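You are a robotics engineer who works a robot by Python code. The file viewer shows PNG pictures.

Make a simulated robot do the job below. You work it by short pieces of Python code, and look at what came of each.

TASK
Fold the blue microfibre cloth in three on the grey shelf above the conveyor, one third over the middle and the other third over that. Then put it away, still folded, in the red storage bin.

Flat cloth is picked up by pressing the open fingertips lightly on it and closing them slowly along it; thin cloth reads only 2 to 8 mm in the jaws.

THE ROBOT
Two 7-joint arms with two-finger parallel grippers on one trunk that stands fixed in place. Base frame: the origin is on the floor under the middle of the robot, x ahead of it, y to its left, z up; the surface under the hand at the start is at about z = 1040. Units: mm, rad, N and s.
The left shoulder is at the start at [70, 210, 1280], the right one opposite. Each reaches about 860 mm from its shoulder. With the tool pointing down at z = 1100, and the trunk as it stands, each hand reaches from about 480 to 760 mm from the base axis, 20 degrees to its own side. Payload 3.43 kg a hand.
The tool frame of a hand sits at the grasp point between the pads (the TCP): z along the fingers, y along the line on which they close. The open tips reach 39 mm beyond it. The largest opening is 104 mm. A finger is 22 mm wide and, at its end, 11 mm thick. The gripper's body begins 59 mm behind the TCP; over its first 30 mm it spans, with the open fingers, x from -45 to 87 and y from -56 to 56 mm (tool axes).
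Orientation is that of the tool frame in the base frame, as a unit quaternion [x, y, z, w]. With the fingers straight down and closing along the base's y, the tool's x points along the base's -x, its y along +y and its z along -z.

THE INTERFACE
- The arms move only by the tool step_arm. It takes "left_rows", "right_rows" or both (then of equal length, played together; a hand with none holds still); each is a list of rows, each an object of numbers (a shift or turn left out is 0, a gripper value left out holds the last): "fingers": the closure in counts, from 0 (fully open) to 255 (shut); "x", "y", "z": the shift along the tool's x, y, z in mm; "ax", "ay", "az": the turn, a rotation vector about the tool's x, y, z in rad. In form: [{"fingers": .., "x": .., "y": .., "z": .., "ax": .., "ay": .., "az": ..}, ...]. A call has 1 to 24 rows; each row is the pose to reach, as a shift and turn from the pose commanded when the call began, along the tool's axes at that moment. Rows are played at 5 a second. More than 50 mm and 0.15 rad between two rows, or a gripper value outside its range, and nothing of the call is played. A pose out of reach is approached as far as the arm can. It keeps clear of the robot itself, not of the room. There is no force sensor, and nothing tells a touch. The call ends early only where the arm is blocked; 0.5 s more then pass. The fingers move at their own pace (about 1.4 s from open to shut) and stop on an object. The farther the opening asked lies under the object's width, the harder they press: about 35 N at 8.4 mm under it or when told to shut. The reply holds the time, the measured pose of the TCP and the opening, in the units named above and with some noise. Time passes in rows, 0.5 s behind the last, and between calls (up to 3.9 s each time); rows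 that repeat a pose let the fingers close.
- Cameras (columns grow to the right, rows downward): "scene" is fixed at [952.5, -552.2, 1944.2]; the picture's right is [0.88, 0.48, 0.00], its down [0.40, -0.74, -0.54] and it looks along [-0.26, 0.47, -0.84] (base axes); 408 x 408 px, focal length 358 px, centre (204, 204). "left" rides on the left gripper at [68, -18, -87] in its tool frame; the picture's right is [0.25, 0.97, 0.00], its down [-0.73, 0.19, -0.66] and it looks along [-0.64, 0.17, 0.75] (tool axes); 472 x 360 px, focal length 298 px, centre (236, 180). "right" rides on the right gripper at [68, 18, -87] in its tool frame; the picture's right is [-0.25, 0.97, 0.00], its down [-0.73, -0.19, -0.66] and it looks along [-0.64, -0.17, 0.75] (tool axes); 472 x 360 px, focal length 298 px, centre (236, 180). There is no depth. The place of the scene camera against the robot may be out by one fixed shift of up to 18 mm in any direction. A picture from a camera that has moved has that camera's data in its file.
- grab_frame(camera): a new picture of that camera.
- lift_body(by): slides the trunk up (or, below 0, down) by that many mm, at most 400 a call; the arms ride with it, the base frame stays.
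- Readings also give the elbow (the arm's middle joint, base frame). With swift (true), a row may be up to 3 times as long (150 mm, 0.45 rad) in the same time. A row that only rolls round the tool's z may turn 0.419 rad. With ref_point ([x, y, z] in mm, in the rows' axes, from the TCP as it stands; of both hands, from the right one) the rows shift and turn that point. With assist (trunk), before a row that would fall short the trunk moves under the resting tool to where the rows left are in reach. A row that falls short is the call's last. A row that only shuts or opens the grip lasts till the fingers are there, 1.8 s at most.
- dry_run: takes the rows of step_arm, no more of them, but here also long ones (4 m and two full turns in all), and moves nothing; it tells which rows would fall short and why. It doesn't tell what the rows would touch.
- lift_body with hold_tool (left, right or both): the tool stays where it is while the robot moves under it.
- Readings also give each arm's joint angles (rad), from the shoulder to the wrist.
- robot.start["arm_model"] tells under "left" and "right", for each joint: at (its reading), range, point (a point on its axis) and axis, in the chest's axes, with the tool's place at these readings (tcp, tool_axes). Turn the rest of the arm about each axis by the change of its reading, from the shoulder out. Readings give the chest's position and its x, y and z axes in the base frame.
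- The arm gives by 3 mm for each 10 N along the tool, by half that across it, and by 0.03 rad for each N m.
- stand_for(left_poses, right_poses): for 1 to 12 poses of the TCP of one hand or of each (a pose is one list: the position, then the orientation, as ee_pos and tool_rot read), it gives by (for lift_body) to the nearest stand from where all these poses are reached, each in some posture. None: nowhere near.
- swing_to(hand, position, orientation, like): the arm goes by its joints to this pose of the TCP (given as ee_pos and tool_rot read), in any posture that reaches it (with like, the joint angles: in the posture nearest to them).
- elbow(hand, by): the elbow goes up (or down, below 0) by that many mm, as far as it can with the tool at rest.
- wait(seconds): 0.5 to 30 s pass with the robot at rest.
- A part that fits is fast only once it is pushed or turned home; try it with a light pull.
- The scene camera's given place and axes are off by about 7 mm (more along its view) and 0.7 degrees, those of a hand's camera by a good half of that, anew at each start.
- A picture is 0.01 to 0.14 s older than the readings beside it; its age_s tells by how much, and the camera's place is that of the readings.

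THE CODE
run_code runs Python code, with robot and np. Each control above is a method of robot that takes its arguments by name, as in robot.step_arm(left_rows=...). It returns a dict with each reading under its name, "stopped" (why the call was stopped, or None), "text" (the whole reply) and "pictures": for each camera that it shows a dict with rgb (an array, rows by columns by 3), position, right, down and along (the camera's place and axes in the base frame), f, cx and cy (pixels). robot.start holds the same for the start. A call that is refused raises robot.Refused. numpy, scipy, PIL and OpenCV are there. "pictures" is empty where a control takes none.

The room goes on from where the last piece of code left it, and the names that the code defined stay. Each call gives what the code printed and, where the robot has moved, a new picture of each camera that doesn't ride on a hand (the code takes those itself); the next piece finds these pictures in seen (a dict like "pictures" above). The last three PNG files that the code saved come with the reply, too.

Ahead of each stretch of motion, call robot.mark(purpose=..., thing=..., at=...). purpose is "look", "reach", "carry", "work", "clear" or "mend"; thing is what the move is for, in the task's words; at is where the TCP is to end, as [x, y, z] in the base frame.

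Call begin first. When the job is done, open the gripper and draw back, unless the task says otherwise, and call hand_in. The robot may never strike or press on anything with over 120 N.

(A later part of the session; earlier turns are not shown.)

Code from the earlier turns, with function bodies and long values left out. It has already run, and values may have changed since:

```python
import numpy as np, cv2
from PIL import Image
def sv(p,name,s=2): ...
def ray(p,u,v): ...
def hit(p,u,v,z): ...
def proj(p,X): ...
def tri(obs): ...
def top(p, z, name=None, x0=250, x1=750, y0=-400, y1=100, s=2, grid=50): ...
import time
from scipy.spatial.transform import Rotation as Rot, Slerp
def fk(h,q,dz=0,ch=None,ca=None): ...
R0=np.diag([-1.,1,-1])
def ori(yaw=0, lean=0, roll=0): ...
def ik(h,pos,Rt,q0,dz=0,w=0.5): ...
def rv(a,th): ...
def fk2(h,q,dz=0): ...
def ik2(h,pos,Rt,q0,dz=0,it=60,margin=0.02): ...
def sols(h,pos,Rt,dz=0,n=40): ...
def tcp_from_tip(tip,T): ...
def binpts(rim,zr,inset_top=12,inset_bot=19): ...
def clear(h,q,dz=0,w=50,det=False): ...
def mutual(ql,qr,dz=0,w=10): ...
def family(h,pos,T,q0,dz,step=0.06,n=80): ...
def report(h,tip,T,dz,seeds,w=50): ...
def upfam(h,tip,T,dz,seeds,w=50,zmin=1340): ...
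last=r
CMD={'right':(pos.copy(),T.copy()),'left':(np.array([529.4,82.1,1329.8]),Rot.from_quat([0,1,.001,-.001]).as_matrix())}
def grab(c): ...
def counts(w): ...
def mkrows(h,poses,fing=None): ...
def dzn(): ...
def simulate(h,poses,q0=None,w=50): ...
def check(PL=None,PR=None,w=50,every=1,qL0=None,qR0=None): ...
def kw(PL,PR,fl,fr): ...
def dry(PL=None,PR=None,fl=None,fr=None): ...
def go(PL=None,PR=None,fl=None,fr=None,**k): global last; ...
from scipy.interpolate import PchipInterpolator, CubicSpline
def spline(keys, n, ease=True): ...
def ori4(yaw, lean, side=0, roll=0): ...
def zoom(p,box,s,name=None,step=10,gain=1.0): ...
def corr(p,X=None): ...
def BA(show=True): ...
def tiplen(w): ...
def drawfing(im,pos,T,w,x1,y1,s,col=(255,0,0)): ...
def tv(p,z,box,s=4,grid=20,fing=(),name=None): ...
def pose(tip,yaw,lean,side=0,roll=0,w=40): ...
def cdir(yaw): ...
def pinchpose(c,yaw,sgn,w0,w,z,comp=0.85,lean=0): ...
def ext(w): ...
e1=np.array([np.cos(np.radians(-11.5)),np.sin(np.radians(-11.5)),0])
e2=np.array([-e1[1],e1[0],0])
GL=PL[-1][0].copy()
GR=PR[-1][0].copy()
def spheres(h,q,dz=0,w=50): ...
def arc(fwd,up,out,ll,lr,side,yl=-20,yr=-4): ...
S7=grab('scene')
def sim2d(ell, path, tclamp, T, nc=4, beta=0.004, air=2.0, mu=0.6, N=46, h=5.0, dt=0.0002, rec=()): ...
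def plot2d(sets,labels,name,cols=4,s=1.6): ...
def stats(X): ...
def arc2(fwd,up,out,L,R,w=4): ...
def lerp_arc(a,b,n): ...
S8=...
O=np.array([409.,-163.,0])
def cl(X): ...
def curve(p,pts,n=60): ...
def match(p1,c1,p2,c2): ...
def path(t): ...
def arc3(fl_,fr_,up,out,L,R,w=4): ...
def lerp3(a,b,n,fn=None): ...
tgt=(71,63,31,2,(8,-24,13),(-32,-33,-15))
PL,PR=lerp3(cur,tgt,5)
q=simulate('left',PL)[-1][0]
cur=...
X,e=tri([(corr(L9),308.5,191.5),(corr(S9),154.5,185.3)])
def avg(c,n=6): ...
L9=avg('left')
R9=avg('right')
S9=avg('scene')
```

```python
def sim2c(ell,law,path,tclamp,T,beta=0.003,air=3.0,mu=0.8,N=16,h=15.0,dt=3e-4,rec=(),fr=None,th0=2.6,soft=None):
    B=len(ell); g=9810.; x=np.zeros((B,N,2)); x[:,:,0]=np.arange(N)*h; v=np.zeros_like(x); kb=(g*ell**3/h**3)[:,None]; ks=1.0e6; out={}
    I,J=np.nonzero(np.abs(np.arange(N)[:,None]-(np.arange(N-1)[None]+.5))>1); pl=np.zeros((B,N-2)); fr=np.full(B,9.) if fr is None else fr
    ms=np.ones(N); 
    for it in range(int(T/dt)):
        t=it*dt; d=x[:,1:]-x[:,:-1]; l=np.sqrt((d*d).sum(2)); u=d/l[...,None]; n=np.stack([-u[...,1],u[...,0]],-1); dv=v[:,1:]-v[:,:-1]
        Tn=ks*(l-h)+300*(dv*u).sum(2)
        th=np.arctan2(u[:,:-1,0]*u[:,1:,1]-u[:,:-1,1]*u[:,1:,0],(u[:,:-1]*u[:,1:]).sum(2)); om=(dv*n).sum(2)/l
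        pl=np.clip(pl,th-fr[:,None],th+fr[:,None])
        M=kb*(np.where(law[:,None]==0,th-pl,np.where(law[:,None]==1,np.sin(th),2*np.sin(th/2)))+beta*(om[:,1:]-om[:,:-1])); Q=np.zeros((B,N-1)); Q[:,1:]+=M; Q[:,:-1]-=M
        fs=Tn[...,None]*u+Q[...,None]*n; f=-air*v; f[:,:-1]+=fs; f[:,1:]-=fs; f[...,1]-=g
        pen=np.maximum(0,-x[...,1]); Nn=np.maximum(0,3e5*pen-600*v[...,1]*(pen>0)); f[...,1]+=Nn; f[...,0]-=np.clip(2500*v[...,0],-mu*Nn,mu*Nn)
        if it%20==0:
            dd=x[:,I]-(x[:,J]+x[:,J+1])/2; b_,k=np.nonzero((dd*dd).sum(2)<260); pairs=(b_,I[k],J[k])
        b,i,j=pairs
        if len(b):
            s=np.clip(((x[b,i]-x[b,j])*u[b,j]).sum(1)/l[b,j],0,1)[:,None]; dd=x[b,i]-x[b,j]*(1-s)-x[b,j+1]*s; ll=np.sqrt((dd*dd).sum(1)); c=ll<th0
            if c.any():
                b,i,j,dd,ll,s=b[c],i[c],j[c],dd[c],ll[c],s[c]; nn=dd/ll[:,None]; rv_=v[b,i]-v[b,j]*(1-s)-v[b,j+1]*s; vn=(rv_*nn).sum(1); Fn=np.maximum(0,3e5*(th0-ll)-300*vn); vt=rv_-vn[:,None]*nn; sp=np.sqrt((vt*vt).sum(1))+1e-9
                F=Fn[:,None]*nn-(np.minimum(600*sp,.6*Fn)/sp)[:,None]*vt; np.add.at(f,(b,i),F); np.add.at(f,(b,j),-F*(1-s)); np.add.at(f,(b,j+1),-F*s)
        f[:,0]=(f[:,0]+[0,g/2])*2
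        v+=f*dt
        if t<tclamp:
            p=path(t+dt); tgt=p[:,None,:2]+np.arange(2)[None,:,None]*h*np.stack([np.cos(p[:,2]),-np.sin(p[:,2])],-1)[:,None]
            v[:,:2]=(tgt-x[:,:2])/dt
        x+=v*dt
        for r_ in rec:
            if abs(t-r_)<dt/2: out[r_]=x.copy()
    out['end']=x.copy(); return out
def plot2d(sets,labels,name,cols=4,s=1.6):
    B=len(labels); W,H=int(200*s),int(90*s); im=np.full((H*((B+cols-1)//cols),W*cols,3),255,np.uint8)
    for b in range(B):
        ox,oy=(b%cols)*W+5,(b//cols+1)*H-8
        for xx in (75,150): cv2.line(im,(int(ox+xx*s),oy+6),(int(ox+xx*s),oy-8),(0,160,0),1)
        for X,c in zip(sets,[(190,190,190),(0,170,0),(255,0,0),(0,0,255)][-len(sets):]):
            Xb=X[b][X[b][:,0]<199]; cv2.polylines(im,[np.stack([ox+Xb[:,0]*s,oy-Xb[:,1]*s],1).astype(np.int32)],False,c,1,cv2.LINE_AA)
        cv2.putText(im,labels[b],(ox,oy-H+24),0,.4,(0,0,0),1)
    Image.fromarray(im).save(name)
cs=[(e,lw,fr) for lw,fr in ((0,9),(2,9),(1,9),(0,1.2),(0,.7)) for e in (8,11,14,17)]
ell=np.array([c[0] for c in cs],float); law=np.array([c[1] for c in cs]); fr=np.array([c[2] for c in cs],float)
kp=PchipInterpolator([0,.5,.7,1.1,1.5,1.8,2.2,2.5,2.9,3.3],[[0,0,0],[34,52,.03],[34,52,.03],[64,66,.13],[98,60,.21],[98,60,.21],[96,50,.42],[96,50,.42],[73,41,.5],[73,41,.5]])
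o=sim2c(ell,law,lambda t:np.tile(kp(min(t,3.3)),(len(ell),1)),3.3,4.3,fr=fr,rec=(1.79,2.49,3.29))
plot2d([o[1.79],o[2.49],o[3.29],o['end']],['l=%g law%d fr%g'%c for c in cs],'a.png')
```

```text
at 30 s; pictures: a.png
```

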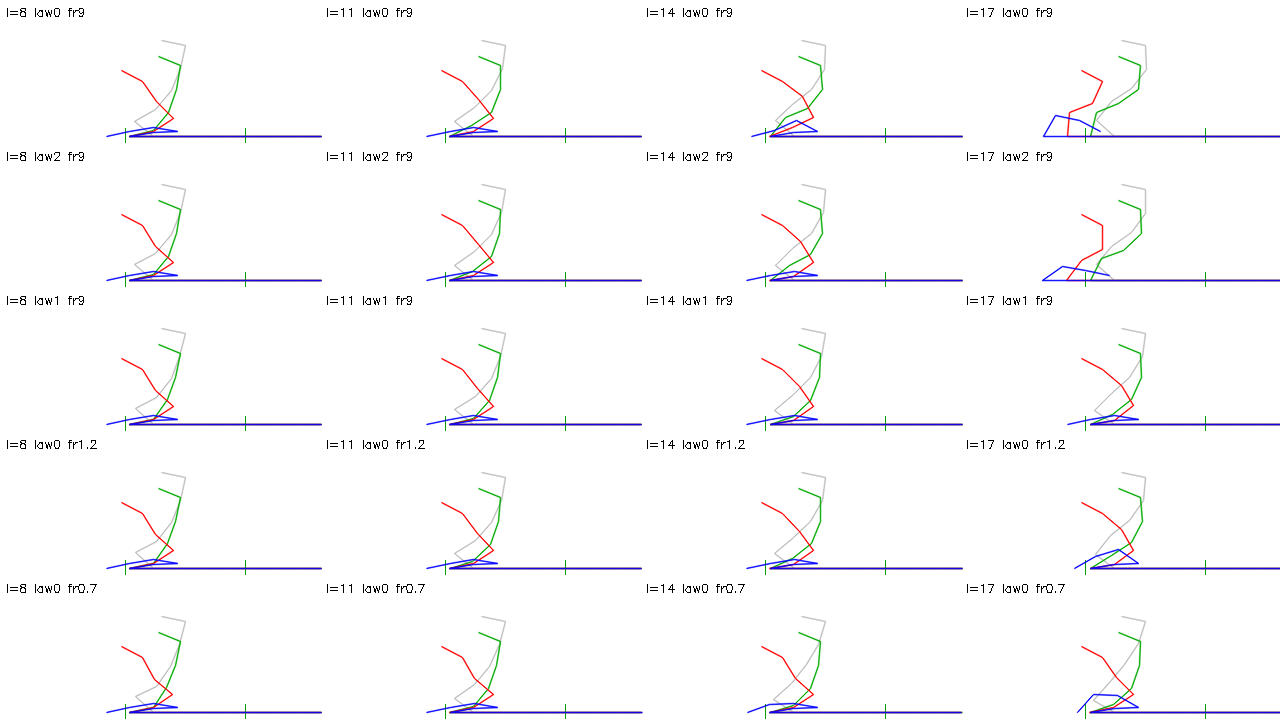

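```python
Ec=np.stack([e1,e2,[0,0,1.]],1)
def tocl(pose_,w=4):
    p,T=pose_; tip=p+tiplen(w)*T[:,2]; return Ec.T@(tip-O-[0,0,1043.5]),Ec.T@T
class C3:
    def __init__(s,ell,n=16,size=225.,ksh=4e3,tw=.35,fr=9.,beta=.003,air=3.,mu=.8,dt=4e-4,x0=0):
        s.n=n; s.h=size/(n-1); ell=np.array(ell,float); B=s.B=len(ell); I,J=np.meshgrid(np.arange(n),np.arange(n),indexing='ij')
        s.x=np.tile(np.stack([x0+I*s.h,J*s.h-size/2+4,0*I],-1).astype(float),(B,1,1,1)); s.v=np.zeros_like(s.x)
        s.kb=(9810*ell**3/s.h**3)[:,None,None,None]; s.ksh=ksh; s.tw=tw; s.beta=beta; s.air=air; s.mu=mu; s.dt=dt; s.cl={}; s.prev={}
        w=np.ones(n); w[[0,-1]]=.6; s.m=(w[:,None]*w[None])[None,...,None]
    def forces(s):
        x,v,h=s.x,s.v,s.h; f=np.zeros_like(x)
        for ax in (1,2):
            X=np.swapaxes(x,1,ax);V=np.swapaxes(v,1,ax);F=np.swapaxes(f,1,ax)
            d=X[:,1:]-X[:,:-1]; l=np.sqrt((d*d).sum(-1,keepdims=True)); u=d/l; dv=V[:,1:]-V[:,:-1]; vl=(dv*u).sum(-1,keepdims=True); ud=(dv-vl*u)/l
            fs=(4e5*(l-h)+150*vl)*u
            c=np.clip((u[:,1:]*u[:,:-1]).sum(-1,keepdims=True),-.9995,.999999); th=np.arccos(c); k=s.kb*th/np.sqrt(1-c*c)
            dmp=s.kb*s.beta*(ud[:,1:]-ud[:,:-1])
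            fs[:,1:]+=-k*(u[:,:-1]-c*u[:,1:])+dmp; fs[:,:-1]+=-k*(u[:,1:]-c*u[:,:-1])-dmp
            F[:,:-1]+=fs; F[:,1:]-=fs
        for a,b in (((slice(0,-1),slice(0,-1)),(slice(1,None),slice(1,None))),((slice(0,-1),slice(1,None)),(slice(1,None),slice(0,-1)))):
            a=(slice(None),)+a;b=(slice(None),)+b; d=x[b]-x[a]; l=np.sqrt((d*d).sum(-1,keepdims=True)); u=d/l
            fs=s.ksh*((l-h*1.41421)+s.beta*((v[b]-v[a])*u).sum(-1,keepdims=True))*u; f[a]+=fs; f[b]-=fs
        y=x+s.beta*v; t=(y[:,1:,1:]+y[:,:-1,:-1]-y[:,1:,:-1]-y[:,:-1,1:])*s.kb/h*2*s.tw
        f[:,1:,1:]-=t; f[:,:-1,:-1]-=t; f[:,1:,:-1]+=t; f[:,:-1,1:]+=t
        f=f/s.m-s.air*v; f[...,2]-=9810
        pen=np.maximum(0,-x[...,2]); Nn=np.maximum(0,3e5*pen-600*v[...,2]*(pen>0)); f[...,2]+=Nn
        sp=np.sqrt(v[...,0]**2+v[...,1]**2)+1e-9; f[...,:2]-=(np.minimum(2000*sp,s.mu*Nn)/sp)[...,None]*v[...,:2]
        return f
    def run(s,T,tg=None):
        # tg: dict hand -> target positions (B,k,3) of clamped nodes at the end of T
        n=max(1,int(round(T/s.dt))); vel={h:(tg[h]-s.x[:,s.cl[h][0],s.cl[h][1]])/(n*s.dt) for h in (tg or {})}
        for it in range(n):
            s.v+=s.forces()*s.dt
            for h in vel: s.v[:,s.cl[h][0],s.cl[h][1]]=vel[h]
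            s.x+=s.v*s.dt
    def pinch(s,poses,rows=2,cols=4,depth0=0):
        s.loc={}
        for h,sg in (('left',1),('right',-1)):
            I=[];J=[];Lc=[]
            prof=[(7,0),(2,13),(-2,13),(-7,0)]
            for i in range(rows):
                for j in range(cols):
                    y,z=prof[j]
                    if i>0:
                        if j in(0,3): y*=1.25
                        else: y*=2.2; z*=.8
                    I.append(i); J.append(s.n-1-j if sg>0 else j); Lc.append([4-i*s.h*.97-depth0,sg*y,-z])
            s.cl[h]=(np.array(I),np.array(J)); s.loc[h]=np.array(Lc)
        for h in s.cl: s.x[:,s.cl[h][0],s.cl[h][1],2]+=0.15*(-s.loc[h][:,2])
        s.move([poses],.5)
    def move(s,seq,dtrow=.12):
        for poses in seq:
            tg={}
            for h in poses:
                ps=poses[h] if isinstance(poses[h],list) else [poses[h]]*s.B
                tg[h]=np.array([p+s.loc[h]@T.T for p,T in ps])
            s.run(dtrow,tg)
def seq(PL,PR): return [dict(left=tocl(a),right=tocl(b)) for a,b in zip(PL,PR)]
def draw3(Xs,labels,name,cols=4,s=1.5,xr=(-10,200)):
    W=int((xr[1]-xr[0])*s);H=int(330*s); im=np.full((H*((len(Xs)+cols-1)//cols),W*cols,3),255,np.uint8)
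    for b,X in enumerate(Xs):
        ox,oy=(b%cols)*W-xr[0]*s,(b//cols)*H; n=len(X)
        qs=[(X[i:i+2,j:j+2,2].mean()-.02*i,i,j) for i in range(n-1) for j in range(n-1) if X[i,j,0]<xr[1]-15]
        for z,i,j in sorted(qs):
            q=np.array([X[i,j],X[i+1,j],X[i+1,j+1],X[i,j+1]]); nz=np.cross(q[2]-q[0],q[3]-q[1]); nz=nz[2]/np.linalg.norm(nz); k=.55+.45*abs(nz)
            P_=np.stack([ox+q[:,0]*s,oy+(135-q[:,1])*s],1).astype(np.int32); cv2.fillPoly(im,[P_],tuple(k*np.array((110,160,255) if nz>0 else (255,170,90)))); cv2.polylines(im,[P_],True,(60,60,60),1)
        for j,c in ((0,(0,170,0)),(n//2,(255,0,0))):
            Y=X[:,j]; Y=Y[Y[:,0]<xr[1]]; cv2.polylines(im,[np.stack([ox+Y[:,0]*s,oy+(325-Y[:,2])*s],1).astype(np.int32)],False,c,1,cv2.LINE_AA)
        for xx in (75,150): cv2.line(im,(int(ox+xx*s),int(oy+322*s)),(int(ox+xx*s),int(oy+330*s)),(0,0,0),1)
        cv2.putText(im,labels[b],(int(ox),oy+14),0,.45,(0,0,0),1)
    Image.fromarray(im).save(name)
import copy
def prof(X):
    Y=X[:,len(X)//2]; d=np.diff(Y[:,0]); idx=np.nonzero(d<0)[0]
    if len(idx)==0: return 'open'
    return 'edge(%.0f,%.0f) top r%d(%.0f,%.0f) fold r%d(%.0f,%.0f) end%.0f'%(Y[0,0],Y[0,2],idx.min(),Y[idx.min(),0],Y[idx.min(),2],idx.max()+1,Y[idx.max()+1,0],Y[idx.max()+1,2],Y[-1,0])
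t0=time.time(); ells=[10,13,16,19]; c=C3(ells,x0=3)
a0=arc(0,0,0,0,0,0); c.pinch(seq([a0[0]],[a0[1]])[0])
A=[arc(*a) for a in [(1,5,0,0,0,.5),(4,14,.5,0,0,1.5),(9,24,1,0,0,3),(16,34,1.5,-.5,-.5,5),(25,43,2,-1,-1,7),(35,50,2,-1.5,-1.5,9),(35,50,2,-1.5,-1.5,9)]]; c.move(seq(*zip(*A))); X6=c.x.copy()
A=[arc(*a) for a in [(44,55,2,-3,-3.5,10),(55,60,2,-4.5,-6,11),(67,62,2,-6,-9,12),(79,61,2,-7.5,-12,13),(90,58,2,-8.5,-14,14),(98,55,2,-9,-15,14.5),(98,55,2,-9,-15,14.5)]]; c.move(seq(*zip(*A))); X7=c.x.copy()
s7=(98,98,55,2,(-20,-9,14.5),(-4,-15,-8.7)); s8=(90,90,40,2,(8,-19,15),(-32,-29,-17)); s9=cur
c.move(seq(*lerp3(s7,s8,6))); c.move(seq(*lerp3(s8,s8,1))); X8=c.x.copy(); c.move(seq(*lerp3(s8,s9,5))); c.move(seq(*lerp3(s9,s9,1))); X9=c.x.copy(); c9=copy.deepcopy(c)
c.run(1.); print(time.time()-t0)
for nm,X in (('6',X6),('7',X7),('8',X8),('9',X9),('rel',c.x)): print(nm,[prof(x) for x in X])
draw3(list(X6)+list(X7)+list(X8),['l=%g'%e for e in ells]*3,'a.png'); draw3(list(X9)+list(c.x),['l=%g'%e for e in ells]*2,'b.png')
```

```text
25.60602831840515
6 ['open', 'open', 'open', 'open']
7 ['edge(97,37) top r2(114,14) fold r5(78,-0) end228', 'edge(105,38) top r2(118,13) fold r5(78,-0) end228', 'edge(116,44) top r0(116,44) fold r4(69,11) end228', 'edge(91,65) top r0(91,65) fold r4(67,10) end228']
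8 ['edge(95,21) top r2(120,8) fold r5(77,-0) end227', 'edge(95,21) top r2(120,8) fold r5(78,-0) end228', 'edge(116,33) top r0(116,33) fold r4(67,10) end228', 'edge(115,34) top r0(115,34) fold r4(65,7) end228']
9 ['edge(66,13) top r3(107,-0) fold r5(77,-0) end227', 'edge(68,13) top r3(107,-0) fold r5(78,-0) end227', 'edge(92,25) top r0(92,25) fold r3(51,9) end228', 'edge(86,30) top r0(86,30) fold r3(51,8) end228']
rel ['edge(62,-0) top r3(107,-0) fold r5(77,-0) end227', 'edge(62,-0) top r3(107,-0) fold r5(78,-0) end227', 'edge(92,-0) top r0(92,-0) fold r3(48,-0) end227', 'open']
at 30 s; pictures: a.png, b.png
```

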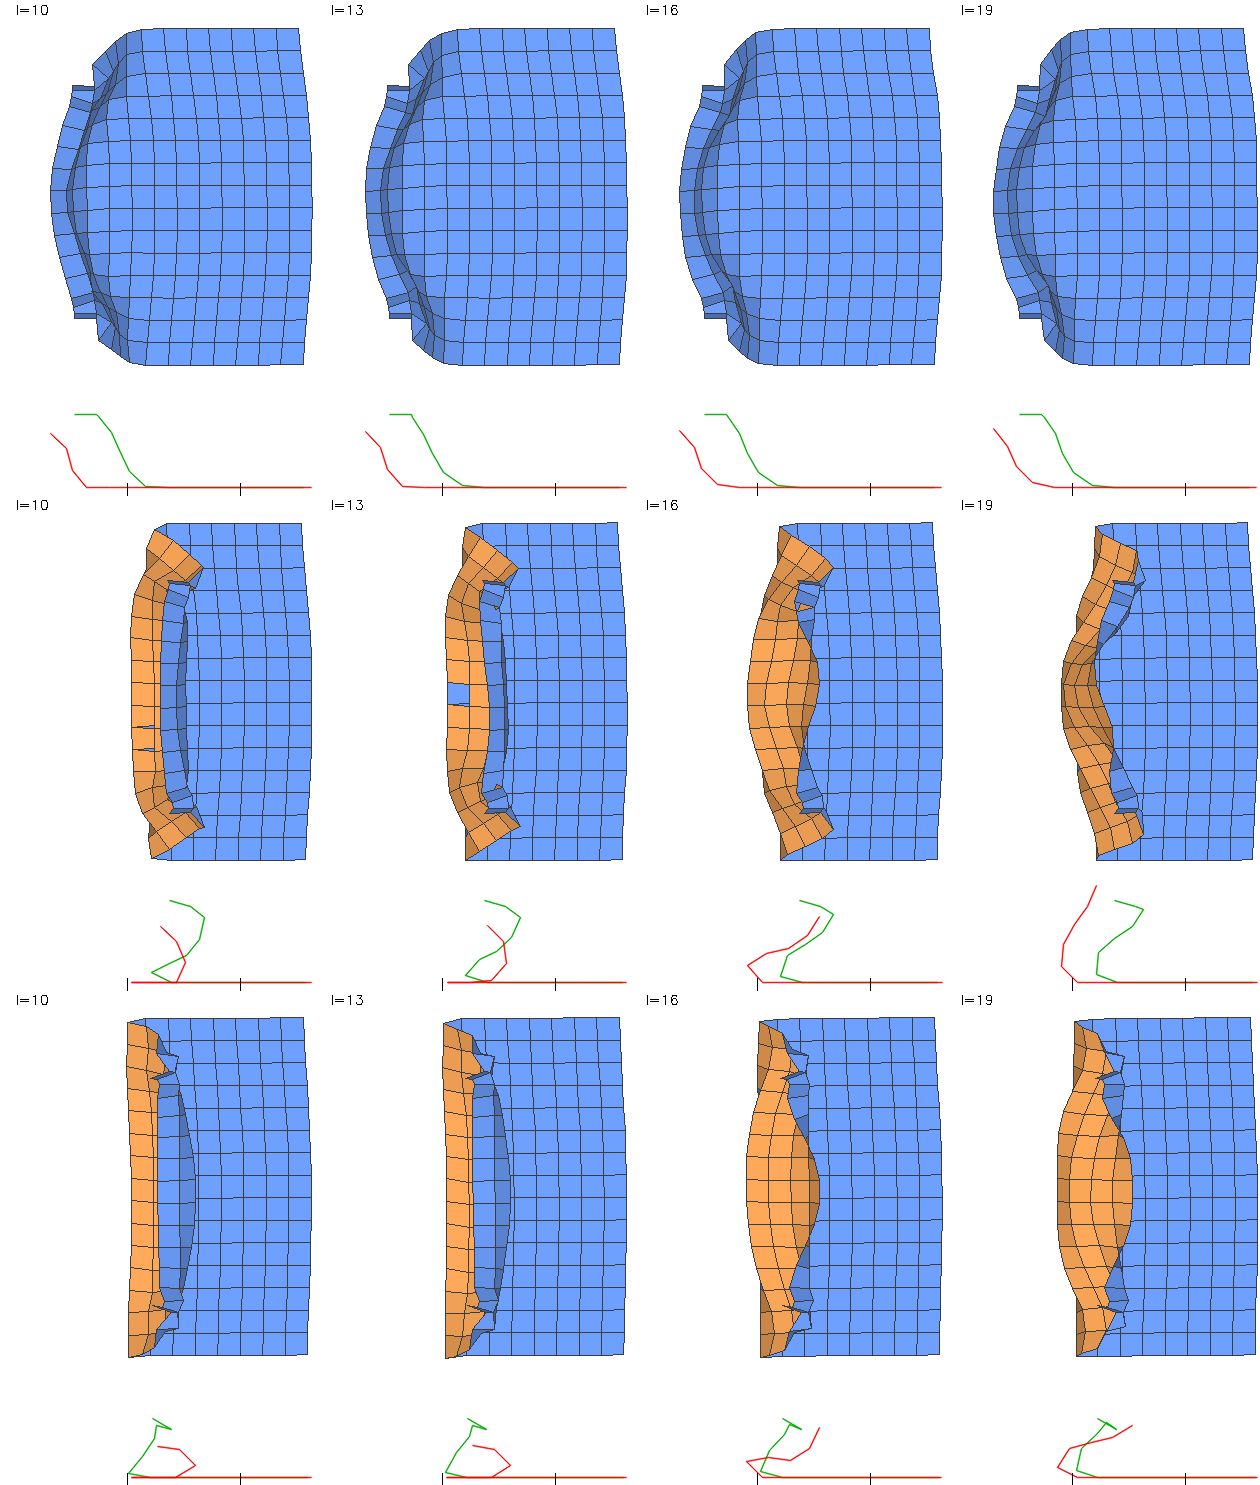

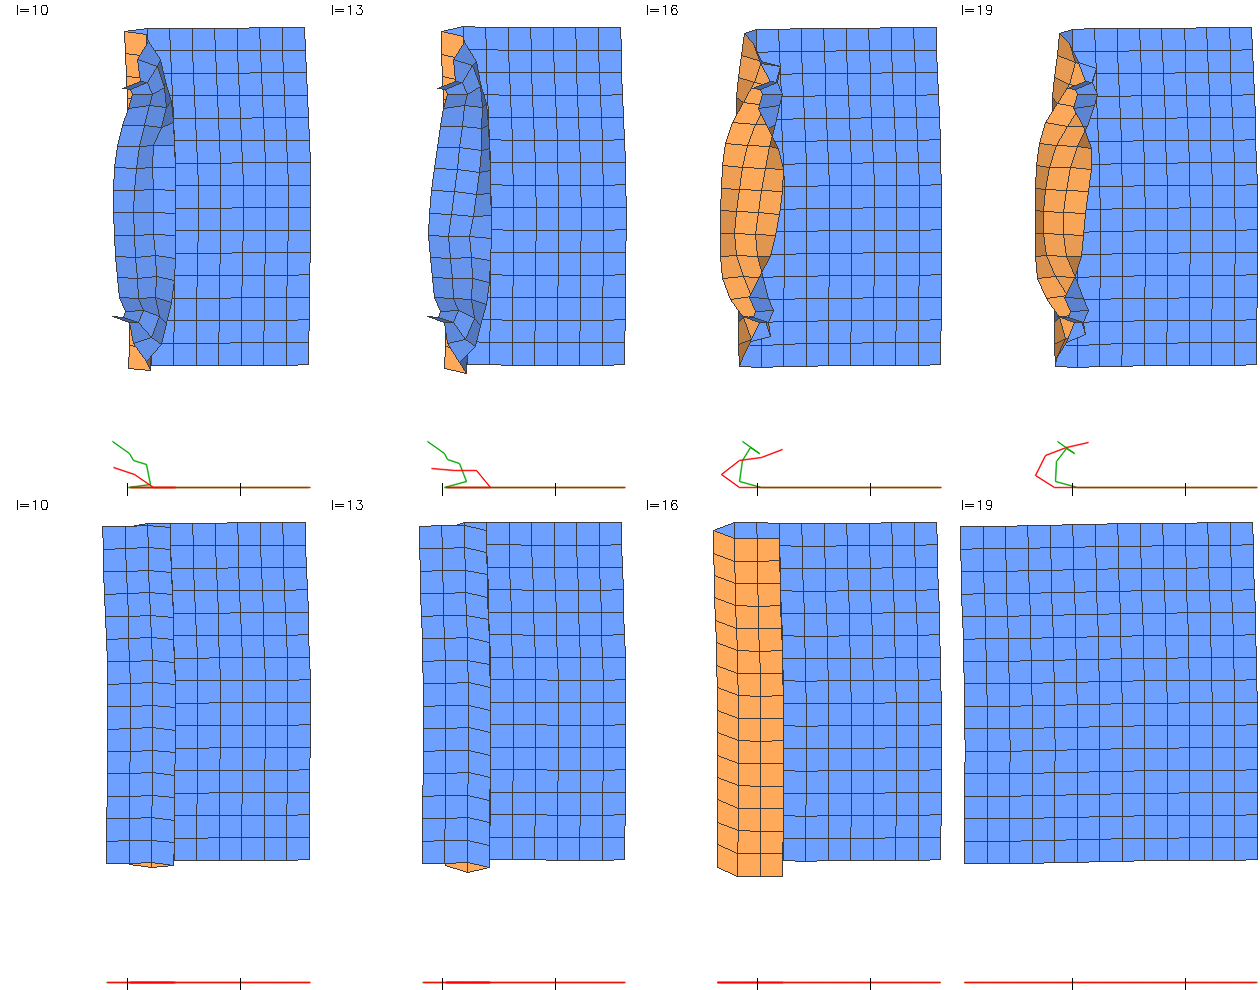

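```python
def seq(PL,PR,off=0):
    out=[]
    for a,b in zip(PL,PR):
        a=tocl(a);b=tocl(b); out.append(dict(left=(a[0]+[0,off,0],a[1]),right=(b[0]-[0,off,0],b[1])))
    return out
def replay(c,off,depth0=0,rows=2):
    a0=arc(0,0,0,0,0,0); c.pinch(seq([a0[0]],[a0[1]],off)[0],depth0=depth0,rows=rows); Xs=[]
    A=[arc(*a) for a in [(1,5,0,0,0,.5),(4,14,.5,0,0,1.5),(9,24,1,0,0,3),(16,34,1.5,-.5,-.5,5),(25,43,2,-1,-1,7),(35,50,2,-1.5,-1.5,9),(35,50,2,-1.5,-1.5,9)]]; c.move(seq(*zip(*A),off)); Xs.append(c.x.copy())
    A=[arc(*a) for a in [(44,55,2,-3,-3.5,10),(55,60,2,-4.5,-6,11),(67,62,2,-6,-9,12),(79,61,2,-7.5,-12,13),(90,58,2,-8.5,-14,14),(98,55,2,-9,-15,14.5),(98,55,2,-9,-15,14.5)]]; c.move(seq(*zip(*A),off)); Xs.append(c.x.copy())
    c.move(seq(*lerp3(s7,s8,6),off)); c.move(seq(*lerp3(s8,s8,1),off)); Xs.append(c.x.copy()); c.move(seq(*lerp3(s8,s9,5),off)); c.move(seq(*lerp3(s9,s9,1),off)); Xs.append(c.x.copy())
    return Xs
ells=[11,14,17,20]; RES={}
for ksh,tw in ((4e3,.35),(3e4,.35)):
    c=C3(ells,x0=1,ksh=ksh,tw=tw); Xs=replay(c,8,depth0=2); RES[ksh]=(c,Xs); print(ksh)
    for nm,X in zip('789',Xs[1:]): print(nm,[prof(x) for x in X])
for k,nm in ((4e3,'a.png'),(3e4,'b.png')): draw3([x for X in RES[k][1][1:] for x in X],['l=%g'%e for e in ells]*3,nm,s=1.2)
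```

```text
4000.0
7 ['edge(102,54) top r1(110,41) fold r5(76,-0) end226', 'edge(103,55) top r1(111,42) fold r5(77,-0) end226', 'edge(104,55) top r1(111,42) fold r5(77,0) end227', 'edge(105,59) top r1(107,44) fold r4(74,15) end227']
8 ['edge(98,40) top r2(112,17) fold r5(77,-0) end226', 'edge(99,41) top r2(113,17) fold r5(77,-0) end226', 'edge(100,44) top r2(111,19) fold r5(77,-0) end227', 'edge(103,47) top r1(108,33) fold r4(70,13) end227']
9 ['edge(75,30) top r3(106,-0) fold r5(76,-0) end226', 'edge(75,30) top r3(106,1) fold r5(77,-0) end226', 'edge(80,38) top r1(85,24) fold r3(57,14) end227', 'edge(82,40) top r1(83,25) fold r3(55,13) end228']
30000.0
7 ['edge(97,56) top r4(123,5) fold r6(93,4) end227', 'edge(98,60) top r4(121,7) fold r6(92,-0) end227', 'edge(96,59) top r3(125,25) fold r6(93,5) end227', 'edge(97,58) top r3(128,27) fold r6(93,3) end227']
8 ['edge(95,41) top r3(129,14) fold r6(92,-0) end227', 'edge(95,41) top r3(130,15) fold r6(92,-0) end227', 'edge(95,41) top r3(128,16) fold r6(92,-0) end227', 'edge(98,45) top r2(119,26) fold r5(81,8) end228']
9 ['edge(73,32) top r4(122,-0) fold r6(92,-0) end227', 'edge(73,31) top r4(122,0) fold r6(92,-0) end227', 'edge(72,31) top r3(106,9) fold r5(77,-0) end227', 'edge(76,38) top r2(91,16) fold r4(64,5) end228']
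at 30 s; pictures: a.png, b.png
```

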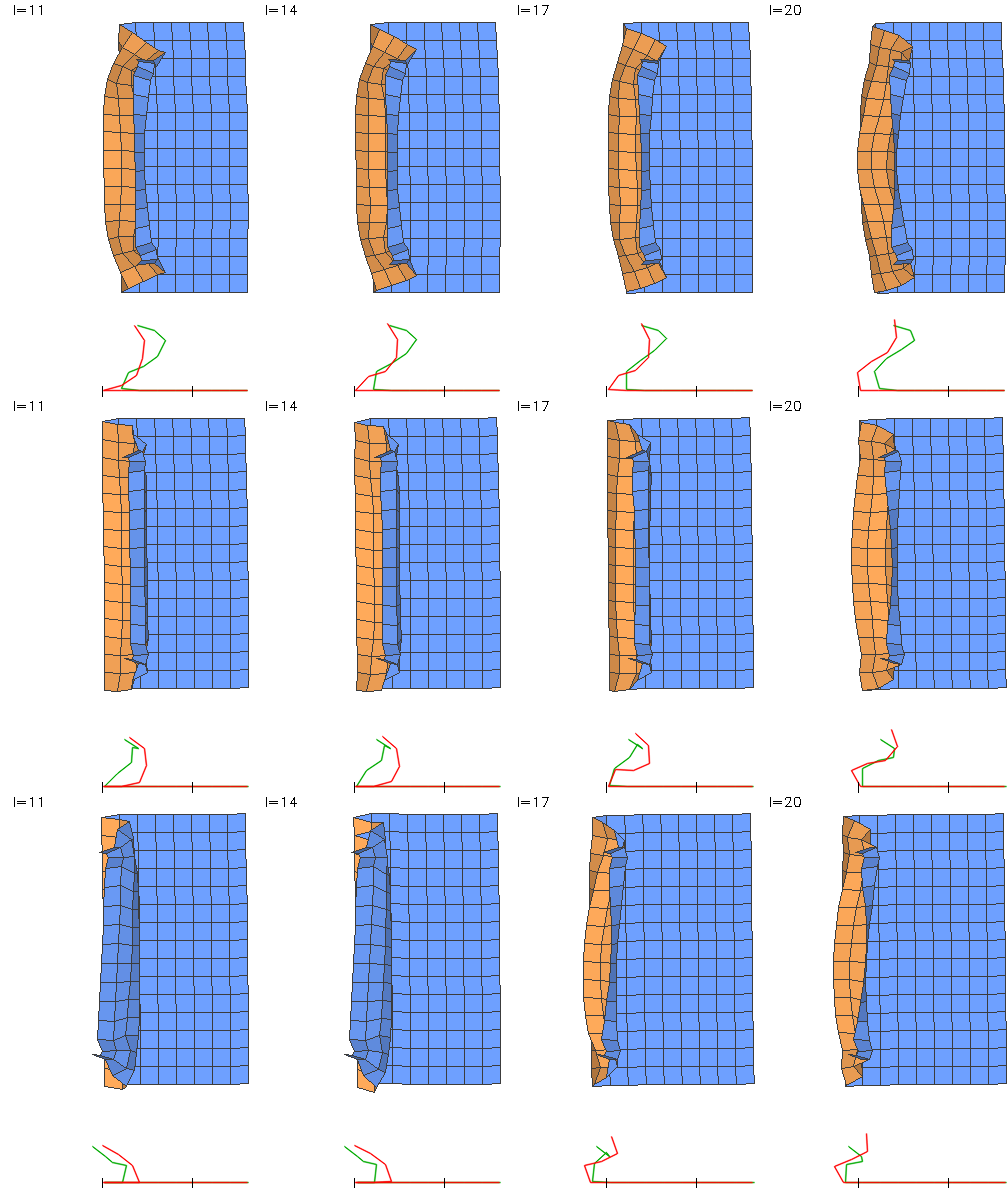

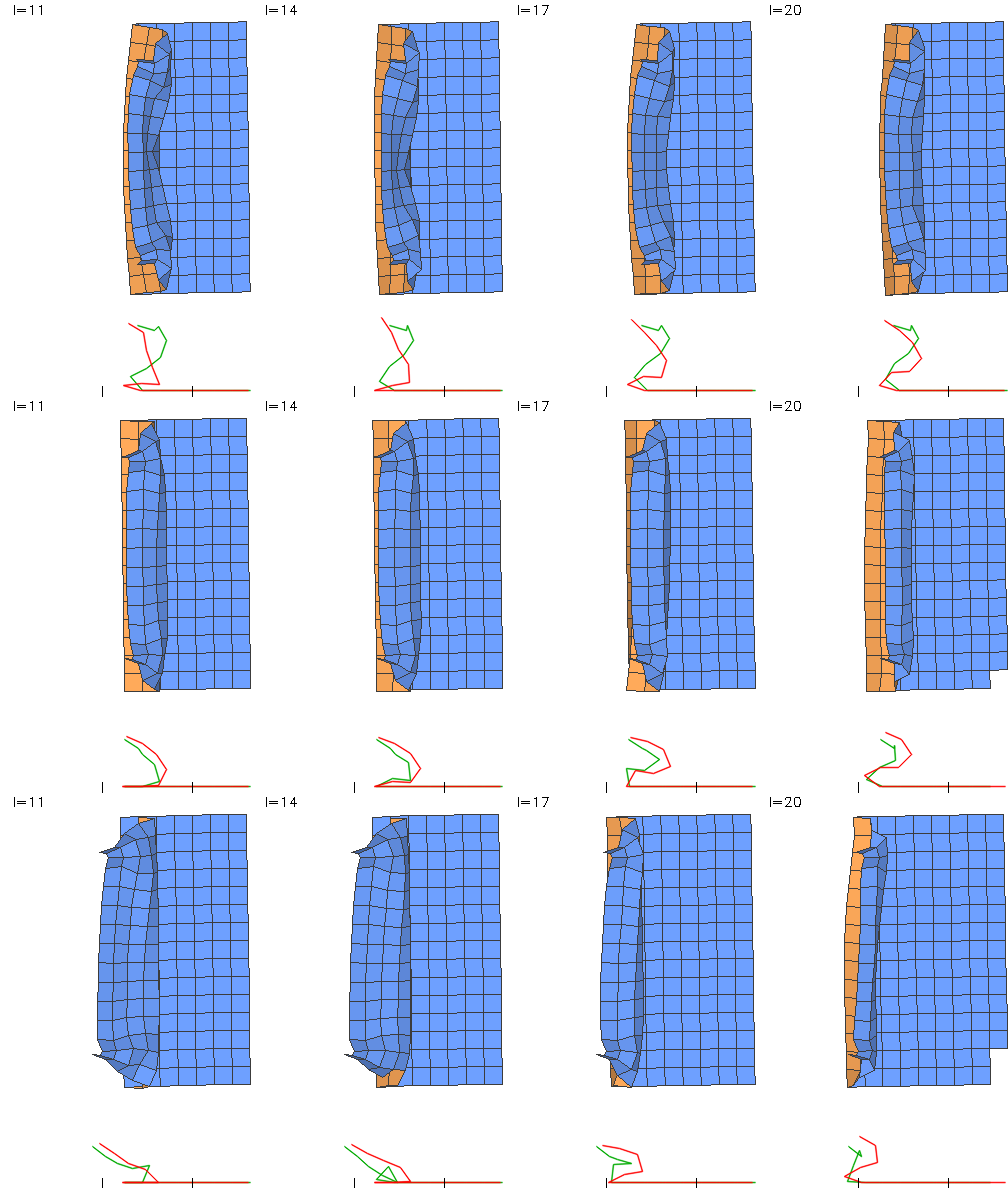

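```python
t0=time.time()
cs=[(e,k) for k in (5e4,1.2e5) for e in (12,14.5,17,19.5)]
c=C3([x[0] for x in cs],x0=1,beta=.002); c.ksh=np.array([x[1] for x in cs])[:,None,None,None]; Xs=replay(c,6,depth0=3); c9=copy.deepcopy(c)
for i,x in enumerate(cs): print(x,[prof(X[i]) for X in Xs[1:]])
print(time.time()-t0)
draw3(list(Xs[1])+list(Xs[2])+list(Xs[3]),['%g %g'%x for x in cs]*3,'a.png',cols=8,s=.9)
def ori5(h,phi,sig,rho,base=-11.5):
    # tool tilted forward by phi and outward by sig (cloth frame), rolled by rho so that the pleat's inner end turns outward
    sg=1 if h=='left' else -1
    return Rot.from_euler('z',base,degrees=True).as_matrix()@Rot.from_euler('y',phi,degrees=True).as_matrix()@Rot.from_euler('x',-sg*sig,degrees=True).as_matrix()@Rot.from_euler('z',sg*rho,degrees=True).as_matrix()@R0
def par5(h,T,base=-11.5):
    sg=1 if h=='left' else -1
    a=Rot.from_matrix(Rot.from_euler('z',-base,degrees=True).as_matrix()@T@R0).as_euler('YXZ',degrees=True); return np.array([a[0],-sg*a[1],sg*a[2]]).round(1)
print('now',par5('left',CMD['left'][1]),par5('right',CMD['right'][1]))
q0=np.array(last['left_joint angles'])
for xt in (520,480,450):
  for ph,sg_,rh in [(20,20,30),(20,20,45),(30,20,30),(30,15,45),(40,20,30),(40,15,45),(50,15,30)]:
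    T=ori5('left',ph,sg_,rh); pos=np.array([xt,-115,1075])-25.3*T[:,2]; q,e=ik2('left',pos,T,q0,dzn()); c_=clear('left',q,dzn(),4,True)
    if c_['red'][0]>5: print(xt,(ph,sg_,rh),round(e,1),q.round(2),c_)
```

```text
(12, 50000.0) ['edge(99,63) top r1(113,68) fold r6(92,-1) end228', 'edge(95,39) top r3(131,14) fold r6(93,-0) end228', 'edge(73,31) top r4(123,-0) fold r6(93,-0) end228']
(14.5, 50000.0) ['edge(94,62) top r1(108,68) fold r5(86,13) end228', 'edge(96,40) top r3(131,15) fold r6(93,-0) end228', 'edge(73,29) top r4(123,-0) fold r6(93,-0) end228']
(17, 50000.0) ['edge(94,64) top r1(108,68) fold r5(86,13) end228', 'edge(96,38) top r3(132,17) fold r6(93,-0) end228', 'edge(73,27) top r4(123,5) fold r6(93,-0) end228']
(19.5, 50000.0) ['edge(93,66) top r2(110,51) fold r5(86,13) end228', 'edge(98,43) top r2(124,29) fold r5(88,14) end229', 'edge(73,29) top r3(106,11) fold r5(79,-0) end229']
(12, 120000.0) ['edge(95,62) top r1(107,71) fold r6(93,-1) end228', 'edge(97,41) top r4(148,12) fold r7(109,-0) end229', 'edge(75,31) top r5(139,-0) fold r7(109,-0) end229']
(14.5, 120000.0) ['edge(110,74) top r0(110,74) fold r5(86,12) end229', 'edge(97,41) top r4(148,12) fold r7(109,-0) end229', 'edge(74,29) top r5(140,-0) fold r7(110,-0) end229']
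(17, 120000.0) ['edge(108,76) top r0(108,76) fold r5(85,11) end229', 'edge(95,37) top r4(140,10) fold r7(109,-0) end229', 'edge(73,27) top r4(123,6) fold r6(94,-0) end229']
(19.5, 120000.0) ['edge(92,65) top r1(106,71) fold r5(90,14) end229', 'edge(95,38) top r3(132,20) fold r6(95,0) end230', 'edge(73,26) top r4(122,11) fold r6(95,-0) end230']
31.431760549545288
now [19.5 19.2 13.4] [28.2 23.2 10.1]
520 (20, 20, 45) 13.1 [ 1.47 -0.38 -2.07  0.33 -1.36  0.87  2.98] {'red': (11, 3), 'green': (47, 3), 'shelf': (72, 7)}
520 (30, 15, 45) 46.4 [ 1.48 -0.38 -2.13  0.36 -1.4   0.94  2.98] {'red': (14, 3), 'green': (44, 3), 'shelf': (74, 7)}
520 (40, 15, 45) 78.2 [ 1.45 -0.38 -2.55  0.34 -1.27  1.47  2.98] {'red': (18, 3), 'green': (3, 3), 'shelf': (77, 7)}
480 (20, 20, 30) 0.2 [ 1.47 -0.23 -1.81  0.71 -1.35  0.58  2.92] {'red': (37, 3), 'green': (54, 3), 'shelf': (70, 7)}
480 (20, 20, 45) 6.2 [ 1.45 -0.36 -1.92  0.42 -1.45  0.73  2.98] {'red': (28, 3), 'green': (58, 3), 'shelf': (69, 7)}
480 (30, 20, 30) 8.8 [ 1.5  -0.38 -2.31  0.5  -1.18  1.18  2.98] {'red': (13, 3), 'green': (53, 3), 'shelf': (69, 7)}
480 (30, 15, 45) 28.0 [ 1.47 -0.38 -2.08  0.43 -1.45  0.91  2.98] {'red': (26, 3), 'green': (53, 3), 'shelf': (70, 7)}
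480 (40, 20, 30) 38.9 [ 1.45 -0.38 -2.55  0.41 -1.08  1.51  2.98] {'red': (6, 3), 'green': (22, 3), 'shelf': (70, 7)}
480 (40, 15, 45) 53.0 [ 1.46 -0.38 -2.17  0.42 -1.45  1.06  2.98] {'red': (24, 3), 'green': (43, 3), 'shelf': (71, 7)}
480 (50, 15, 30) 66.0 [ 1.46 -0.38 -2.55  0.47 -1.12  1.53  2.98] {'red': (11, 3), 'green': (24, 3), 'shelf': (72, 7)}
450 (20, 20, 30) 3.3 [ 1.39 -0.14 -1.57  0.9  -1.45  0.34  2.98] {'red': (64, 3), 'green': (52, 1), 'shelf': (69, 7)}
450 (20, 20, 45) 24.3 [ 1.45 -0.38 -1.99  0.44 -1.45  0.81  2.98] {'red': (35, 3), 'green': (65, 3), 'shelf': (65, 7)}
450 (30, 20, 30) 0.1 [ 1.48 -0.37 -2.12  0.53 -1.37  1.    2.88] {'red': (34, 3), 'green': (61, 3), 'shelf': (69, 7)}
450 (30, 15, 45) 22.5 [ 1.46 -0.38 -2.1   0.48 -1.45  0.95  2.98] {'red': (35, 3), 'green': (58, 3), 'shelf': (66, 7)}
450 (40, 20, 30) 18.9 [ 1.48 -0.38 -2.34  0.53 -1.23  1.29  2.98] {'red': (23, 3), 'green': (49, 3), 'shelf': (68, 7)}
450 (40, 15, 45) 40.7 [ 1.46 -0.38 -2.22  0.48 -1.45  1.14  2.98] {'red': (32, 3), 'green': (45, 3), 'shelf': (67, 7)}
450 (50, 15, 30) 54.4 [ 1.46 -0.38 -2.55  0.53 -1.13  1.55  2.98] {'red': (22, 3), 'green': (30, 3), 'shelf': (68, 7)}
at 30 s; pictures: a.png
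```

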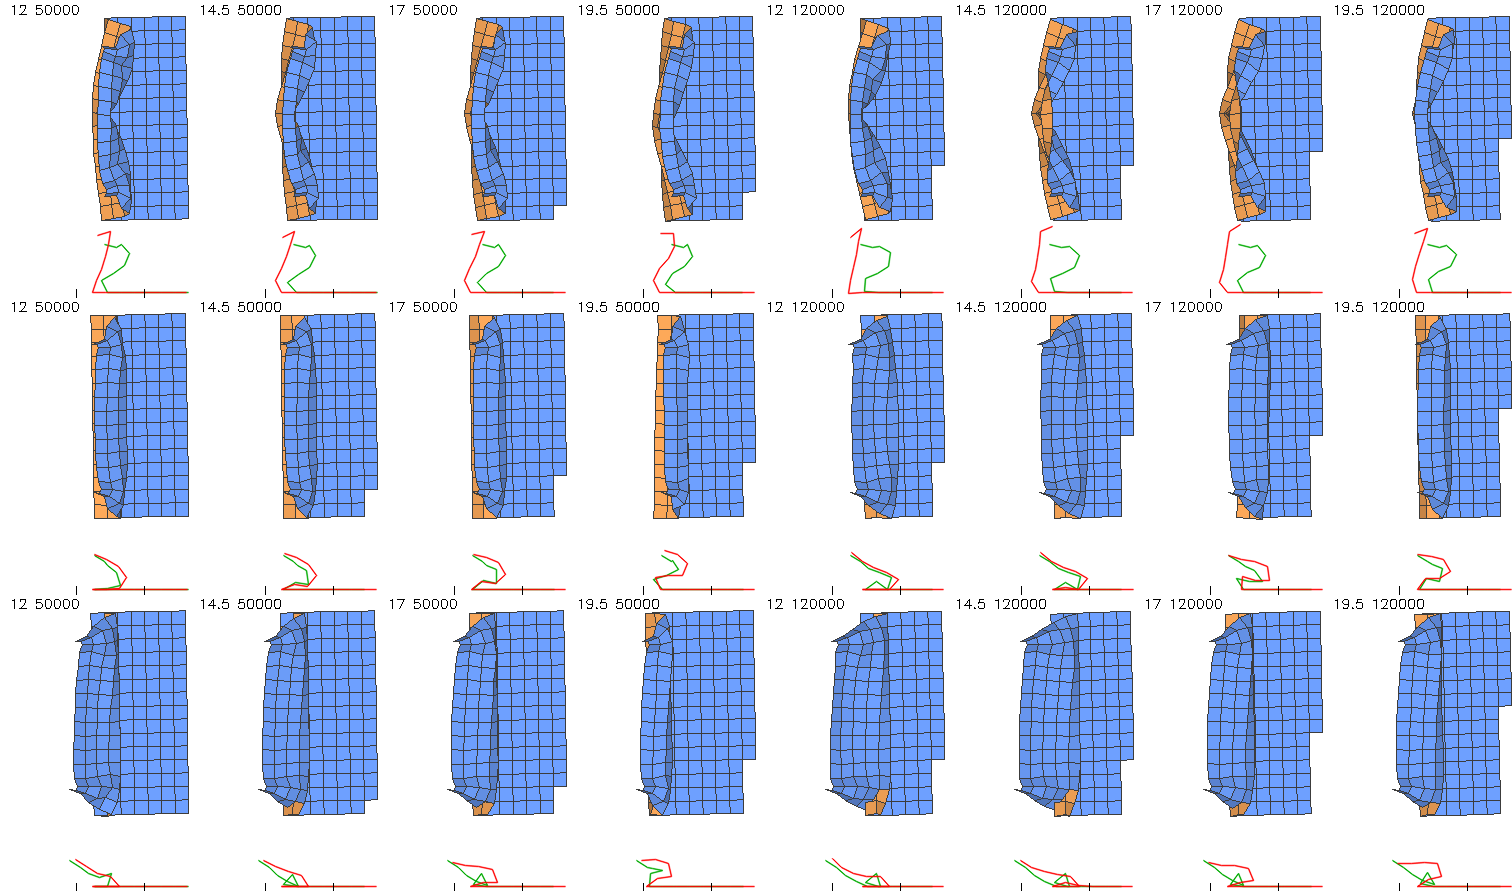

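```python
def clp(h,x,d,z,ph,sg,rh,off=6):
    s_=1 if h=='left' else -1
    T=Ec.T@ori5(h,ph,sg,rh); return np.array([x,s_*(70+off-d),z]),T
def runpath(c,keys,dur,off=6):
    # keys: array (B,K,2,6) -> x,d,z,phi,sig,rho for left,right ; dur: K-1 durations
    keys=np.array(keys,float); snaps=[]
    for k,D in enumerate(dur):
        n=max(1,int(round(D/.1)))
        for i in range(1,n+1):
            s=i/n; s=.5*s+.25*(1-np.cos(np.pi*s)); V=keys[:,k]*(1-s)+keys[:,k+1]*s
            c.move([{h:[clp(h,*V[b,j],off=off) for b in range(c.B)] for j,h in enumerate(('left','right'))}],.1)
        snaps.append(c.x.copy())
    return snaps
def pick(c,idx):
    d=copy.deepcopy(c); d.x=c.x[idx].copy(); d.v=c.v[idx].copy(); d.kb=c.kb[idx]; d.B=len(idx)
    if isinstance(c.ksh,np.ndarray): d.ksh=c.ksh[idx]
    return d
K9=[[77,0,30.5,19.5,19.2,13.4],[71,0,30.5,28.2,23.2,10.1]]
print([tocl(CMD[h])[0].round(1) for h in ('left','right')])
strat=[(d,sg,rh) for d in (0,12,24) for sg,rh in ((22,-10),(22,12),(22,32))]
def kk(x,d,z,ph,sg,rh): return [[x,d,z,ph,sg,rh],[x,d,z,ph+8,sg,rh]]
t0=time.time(); mods=[2,7]
c=pick(c9,[m for m in mods for s_ in strat])
keys=[[K9,kk(35,d*.5,42,18,sg,rh),kk(62,d,42,20,sg,rh),kk(88,d,34,20,sg,rh)] for m in mods for d,sg,rh in strat]
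sn=runpath(c,keys,[.7,.6,.6]); c.run(.8); print(time.time()-t0)
lab=['%d %s'%(m,s_) for m in mods for s_ in strat]
for i,l_ in enumerate(lab): print(l_,prof(sn[1][i]),'|',prof(sn[2][i]),'|',prof(c.x[i]))
draw3(list(sn[1][:9])+list(sn[2][:9])+list(c.x[:9]),lab[:9]*3,'a.png',cols=9,s=.9,xr=(10,190)); draw3(list(sn[1][9:])+list(sn[2][9:])+list(c.x[9:]),lab[9:]*3,'b.png',cols=9,s=.9,xr=(10,190))
```

```text
[array([77.3, 70.2, 30.5]), array([ 70.8, -70.1,  30.5])]
44.210455656051636
2 (0, 22, -10) edge(55,58) top r1(58,43) fold r2(58,29) end229 | edge(81,47) top r1(96,49) fold r4(71,12) end229 | edge(118,-0) top r0(118,-0) fold r4(64,-0) end229
2 (0, 22, 12) edge(62,45) top r2(85,29) fold r4(65,7) end228 | edge(88,35) top r2(113,20) fold r5(79,-0) end228 | edge(151,-0) top r0(151,-0) fold r5(79,2) end229
2 (0, 22, 32) edge(61,37) top r3(96,22) fold r5(78,-0) end228 | edge(90,32) top r2(116,20) fold r5(78,2) end228 | edge(150,-0) top r0(150,-0) fold r5(78,3) end227
2 (12, 22, -10) open | edge(75,65) top r0(75,65) fold r3(63,21) end229 | edge(98,-0) top r0(98,-0) fold r3(57,13) end229
2 (12, 22, 12) edge(48,25) top r4(94,6) fold r5(80,2) end229 | edge(72,17) top r3(111,-0) fold r5(81,1) end228 | edge(154,-0) top r0(154,-0) fold r5(79,2) end229
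2 (12, 22, 32) edge(60,16) top r3(104,14) fold r5(78,-0) end228 | edge(89,5) top r2(119,5) fold r5(77,-0) end227 | edge(149,-0) top r0(149,-0) fold r5(78,1) end227
2 (24, 22, -10) open | edge(58,55) top r0(58,55) fold r2(51,26) end229 | edge(85,-0) top r0(85,-0) fold r3(49,-0) end229
2 (24, 22, 12) edge(45,39) top r0(45,39) fold r1(44,25) end229 | edge(95,41) top r0(95,41) fold r3(60,19) end230 | edge(102,-0) top r0(102,-0) fold r3(61,14) end230
2 (24, 22, 32) edge(50,19) top r4(94,-0) fold r5(79,-0) end228 | edge(70,33) top r3(104,13) fold r5(85,1) end229 | edge(39,-0) top r4(96,0) fold r5(85,10) end230
7 (0, 22, -10) open | edge(79,48) top r1(93,53) fold r4(74,12) end232 | open
7 (0, 22, 12) edge(60,40) top r3(94,23) fold r5(80,-0) end230 | edge(88,36) top r2(115,25) fold r5(81,3) end230 | edge(118,-0) top r0(118,-0) fold r4(66,4) end230
7 (0, 22, 32) edge(61,35) top r3(95,25) fold r5(78,1) end228 | edge(90,30) top r2(118,25) fold r5(81,8) end228 | edge(125,-0) top r0(125,-0) fold r4(70,12) end228
7 (12, 22, -10) open | edge(75,65) top r0(75,65) fold r3(65,21) end232 | open
7 (12, 22, 12) edge(55,13) top r4(113,11) fold r6(95,3) end229 | edge(76,8) top r4(134,5) fold r7(110,2) end230 | edge(77,-0) top r3(119,9) fold r6(95,5) end229
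7 (12, 22, 32) edge(61,16) top r3(104,15) fold r5(78,-0) end228 | edge(124,43) top r0(124,43) fold r5(78,0) end228 | edge(137,-0) top r0(137,-0) fold r5(78,-0) end228
7 (24, 22, -10) open | edge(60,61) top r0(60,61) fold r2(57,31) end231 | open
7 (24, 22, 12) edge(45,6) top r5(105,11) fold r6(95,-0) end229 | edge(63,13) top r4(109,22) fold r6(96,-0) end230 | open
7 (24, 22, 32) edge(52,8) top r3(92,27) fold r5(79,1) end229 | edge(90,14) top r3(131,-0) fold r6(94,-0) end230 | edge(86,-0) top r3(126,11) fold r6(97,8) end230
at 30 s; pictures: a.png, b.png
```

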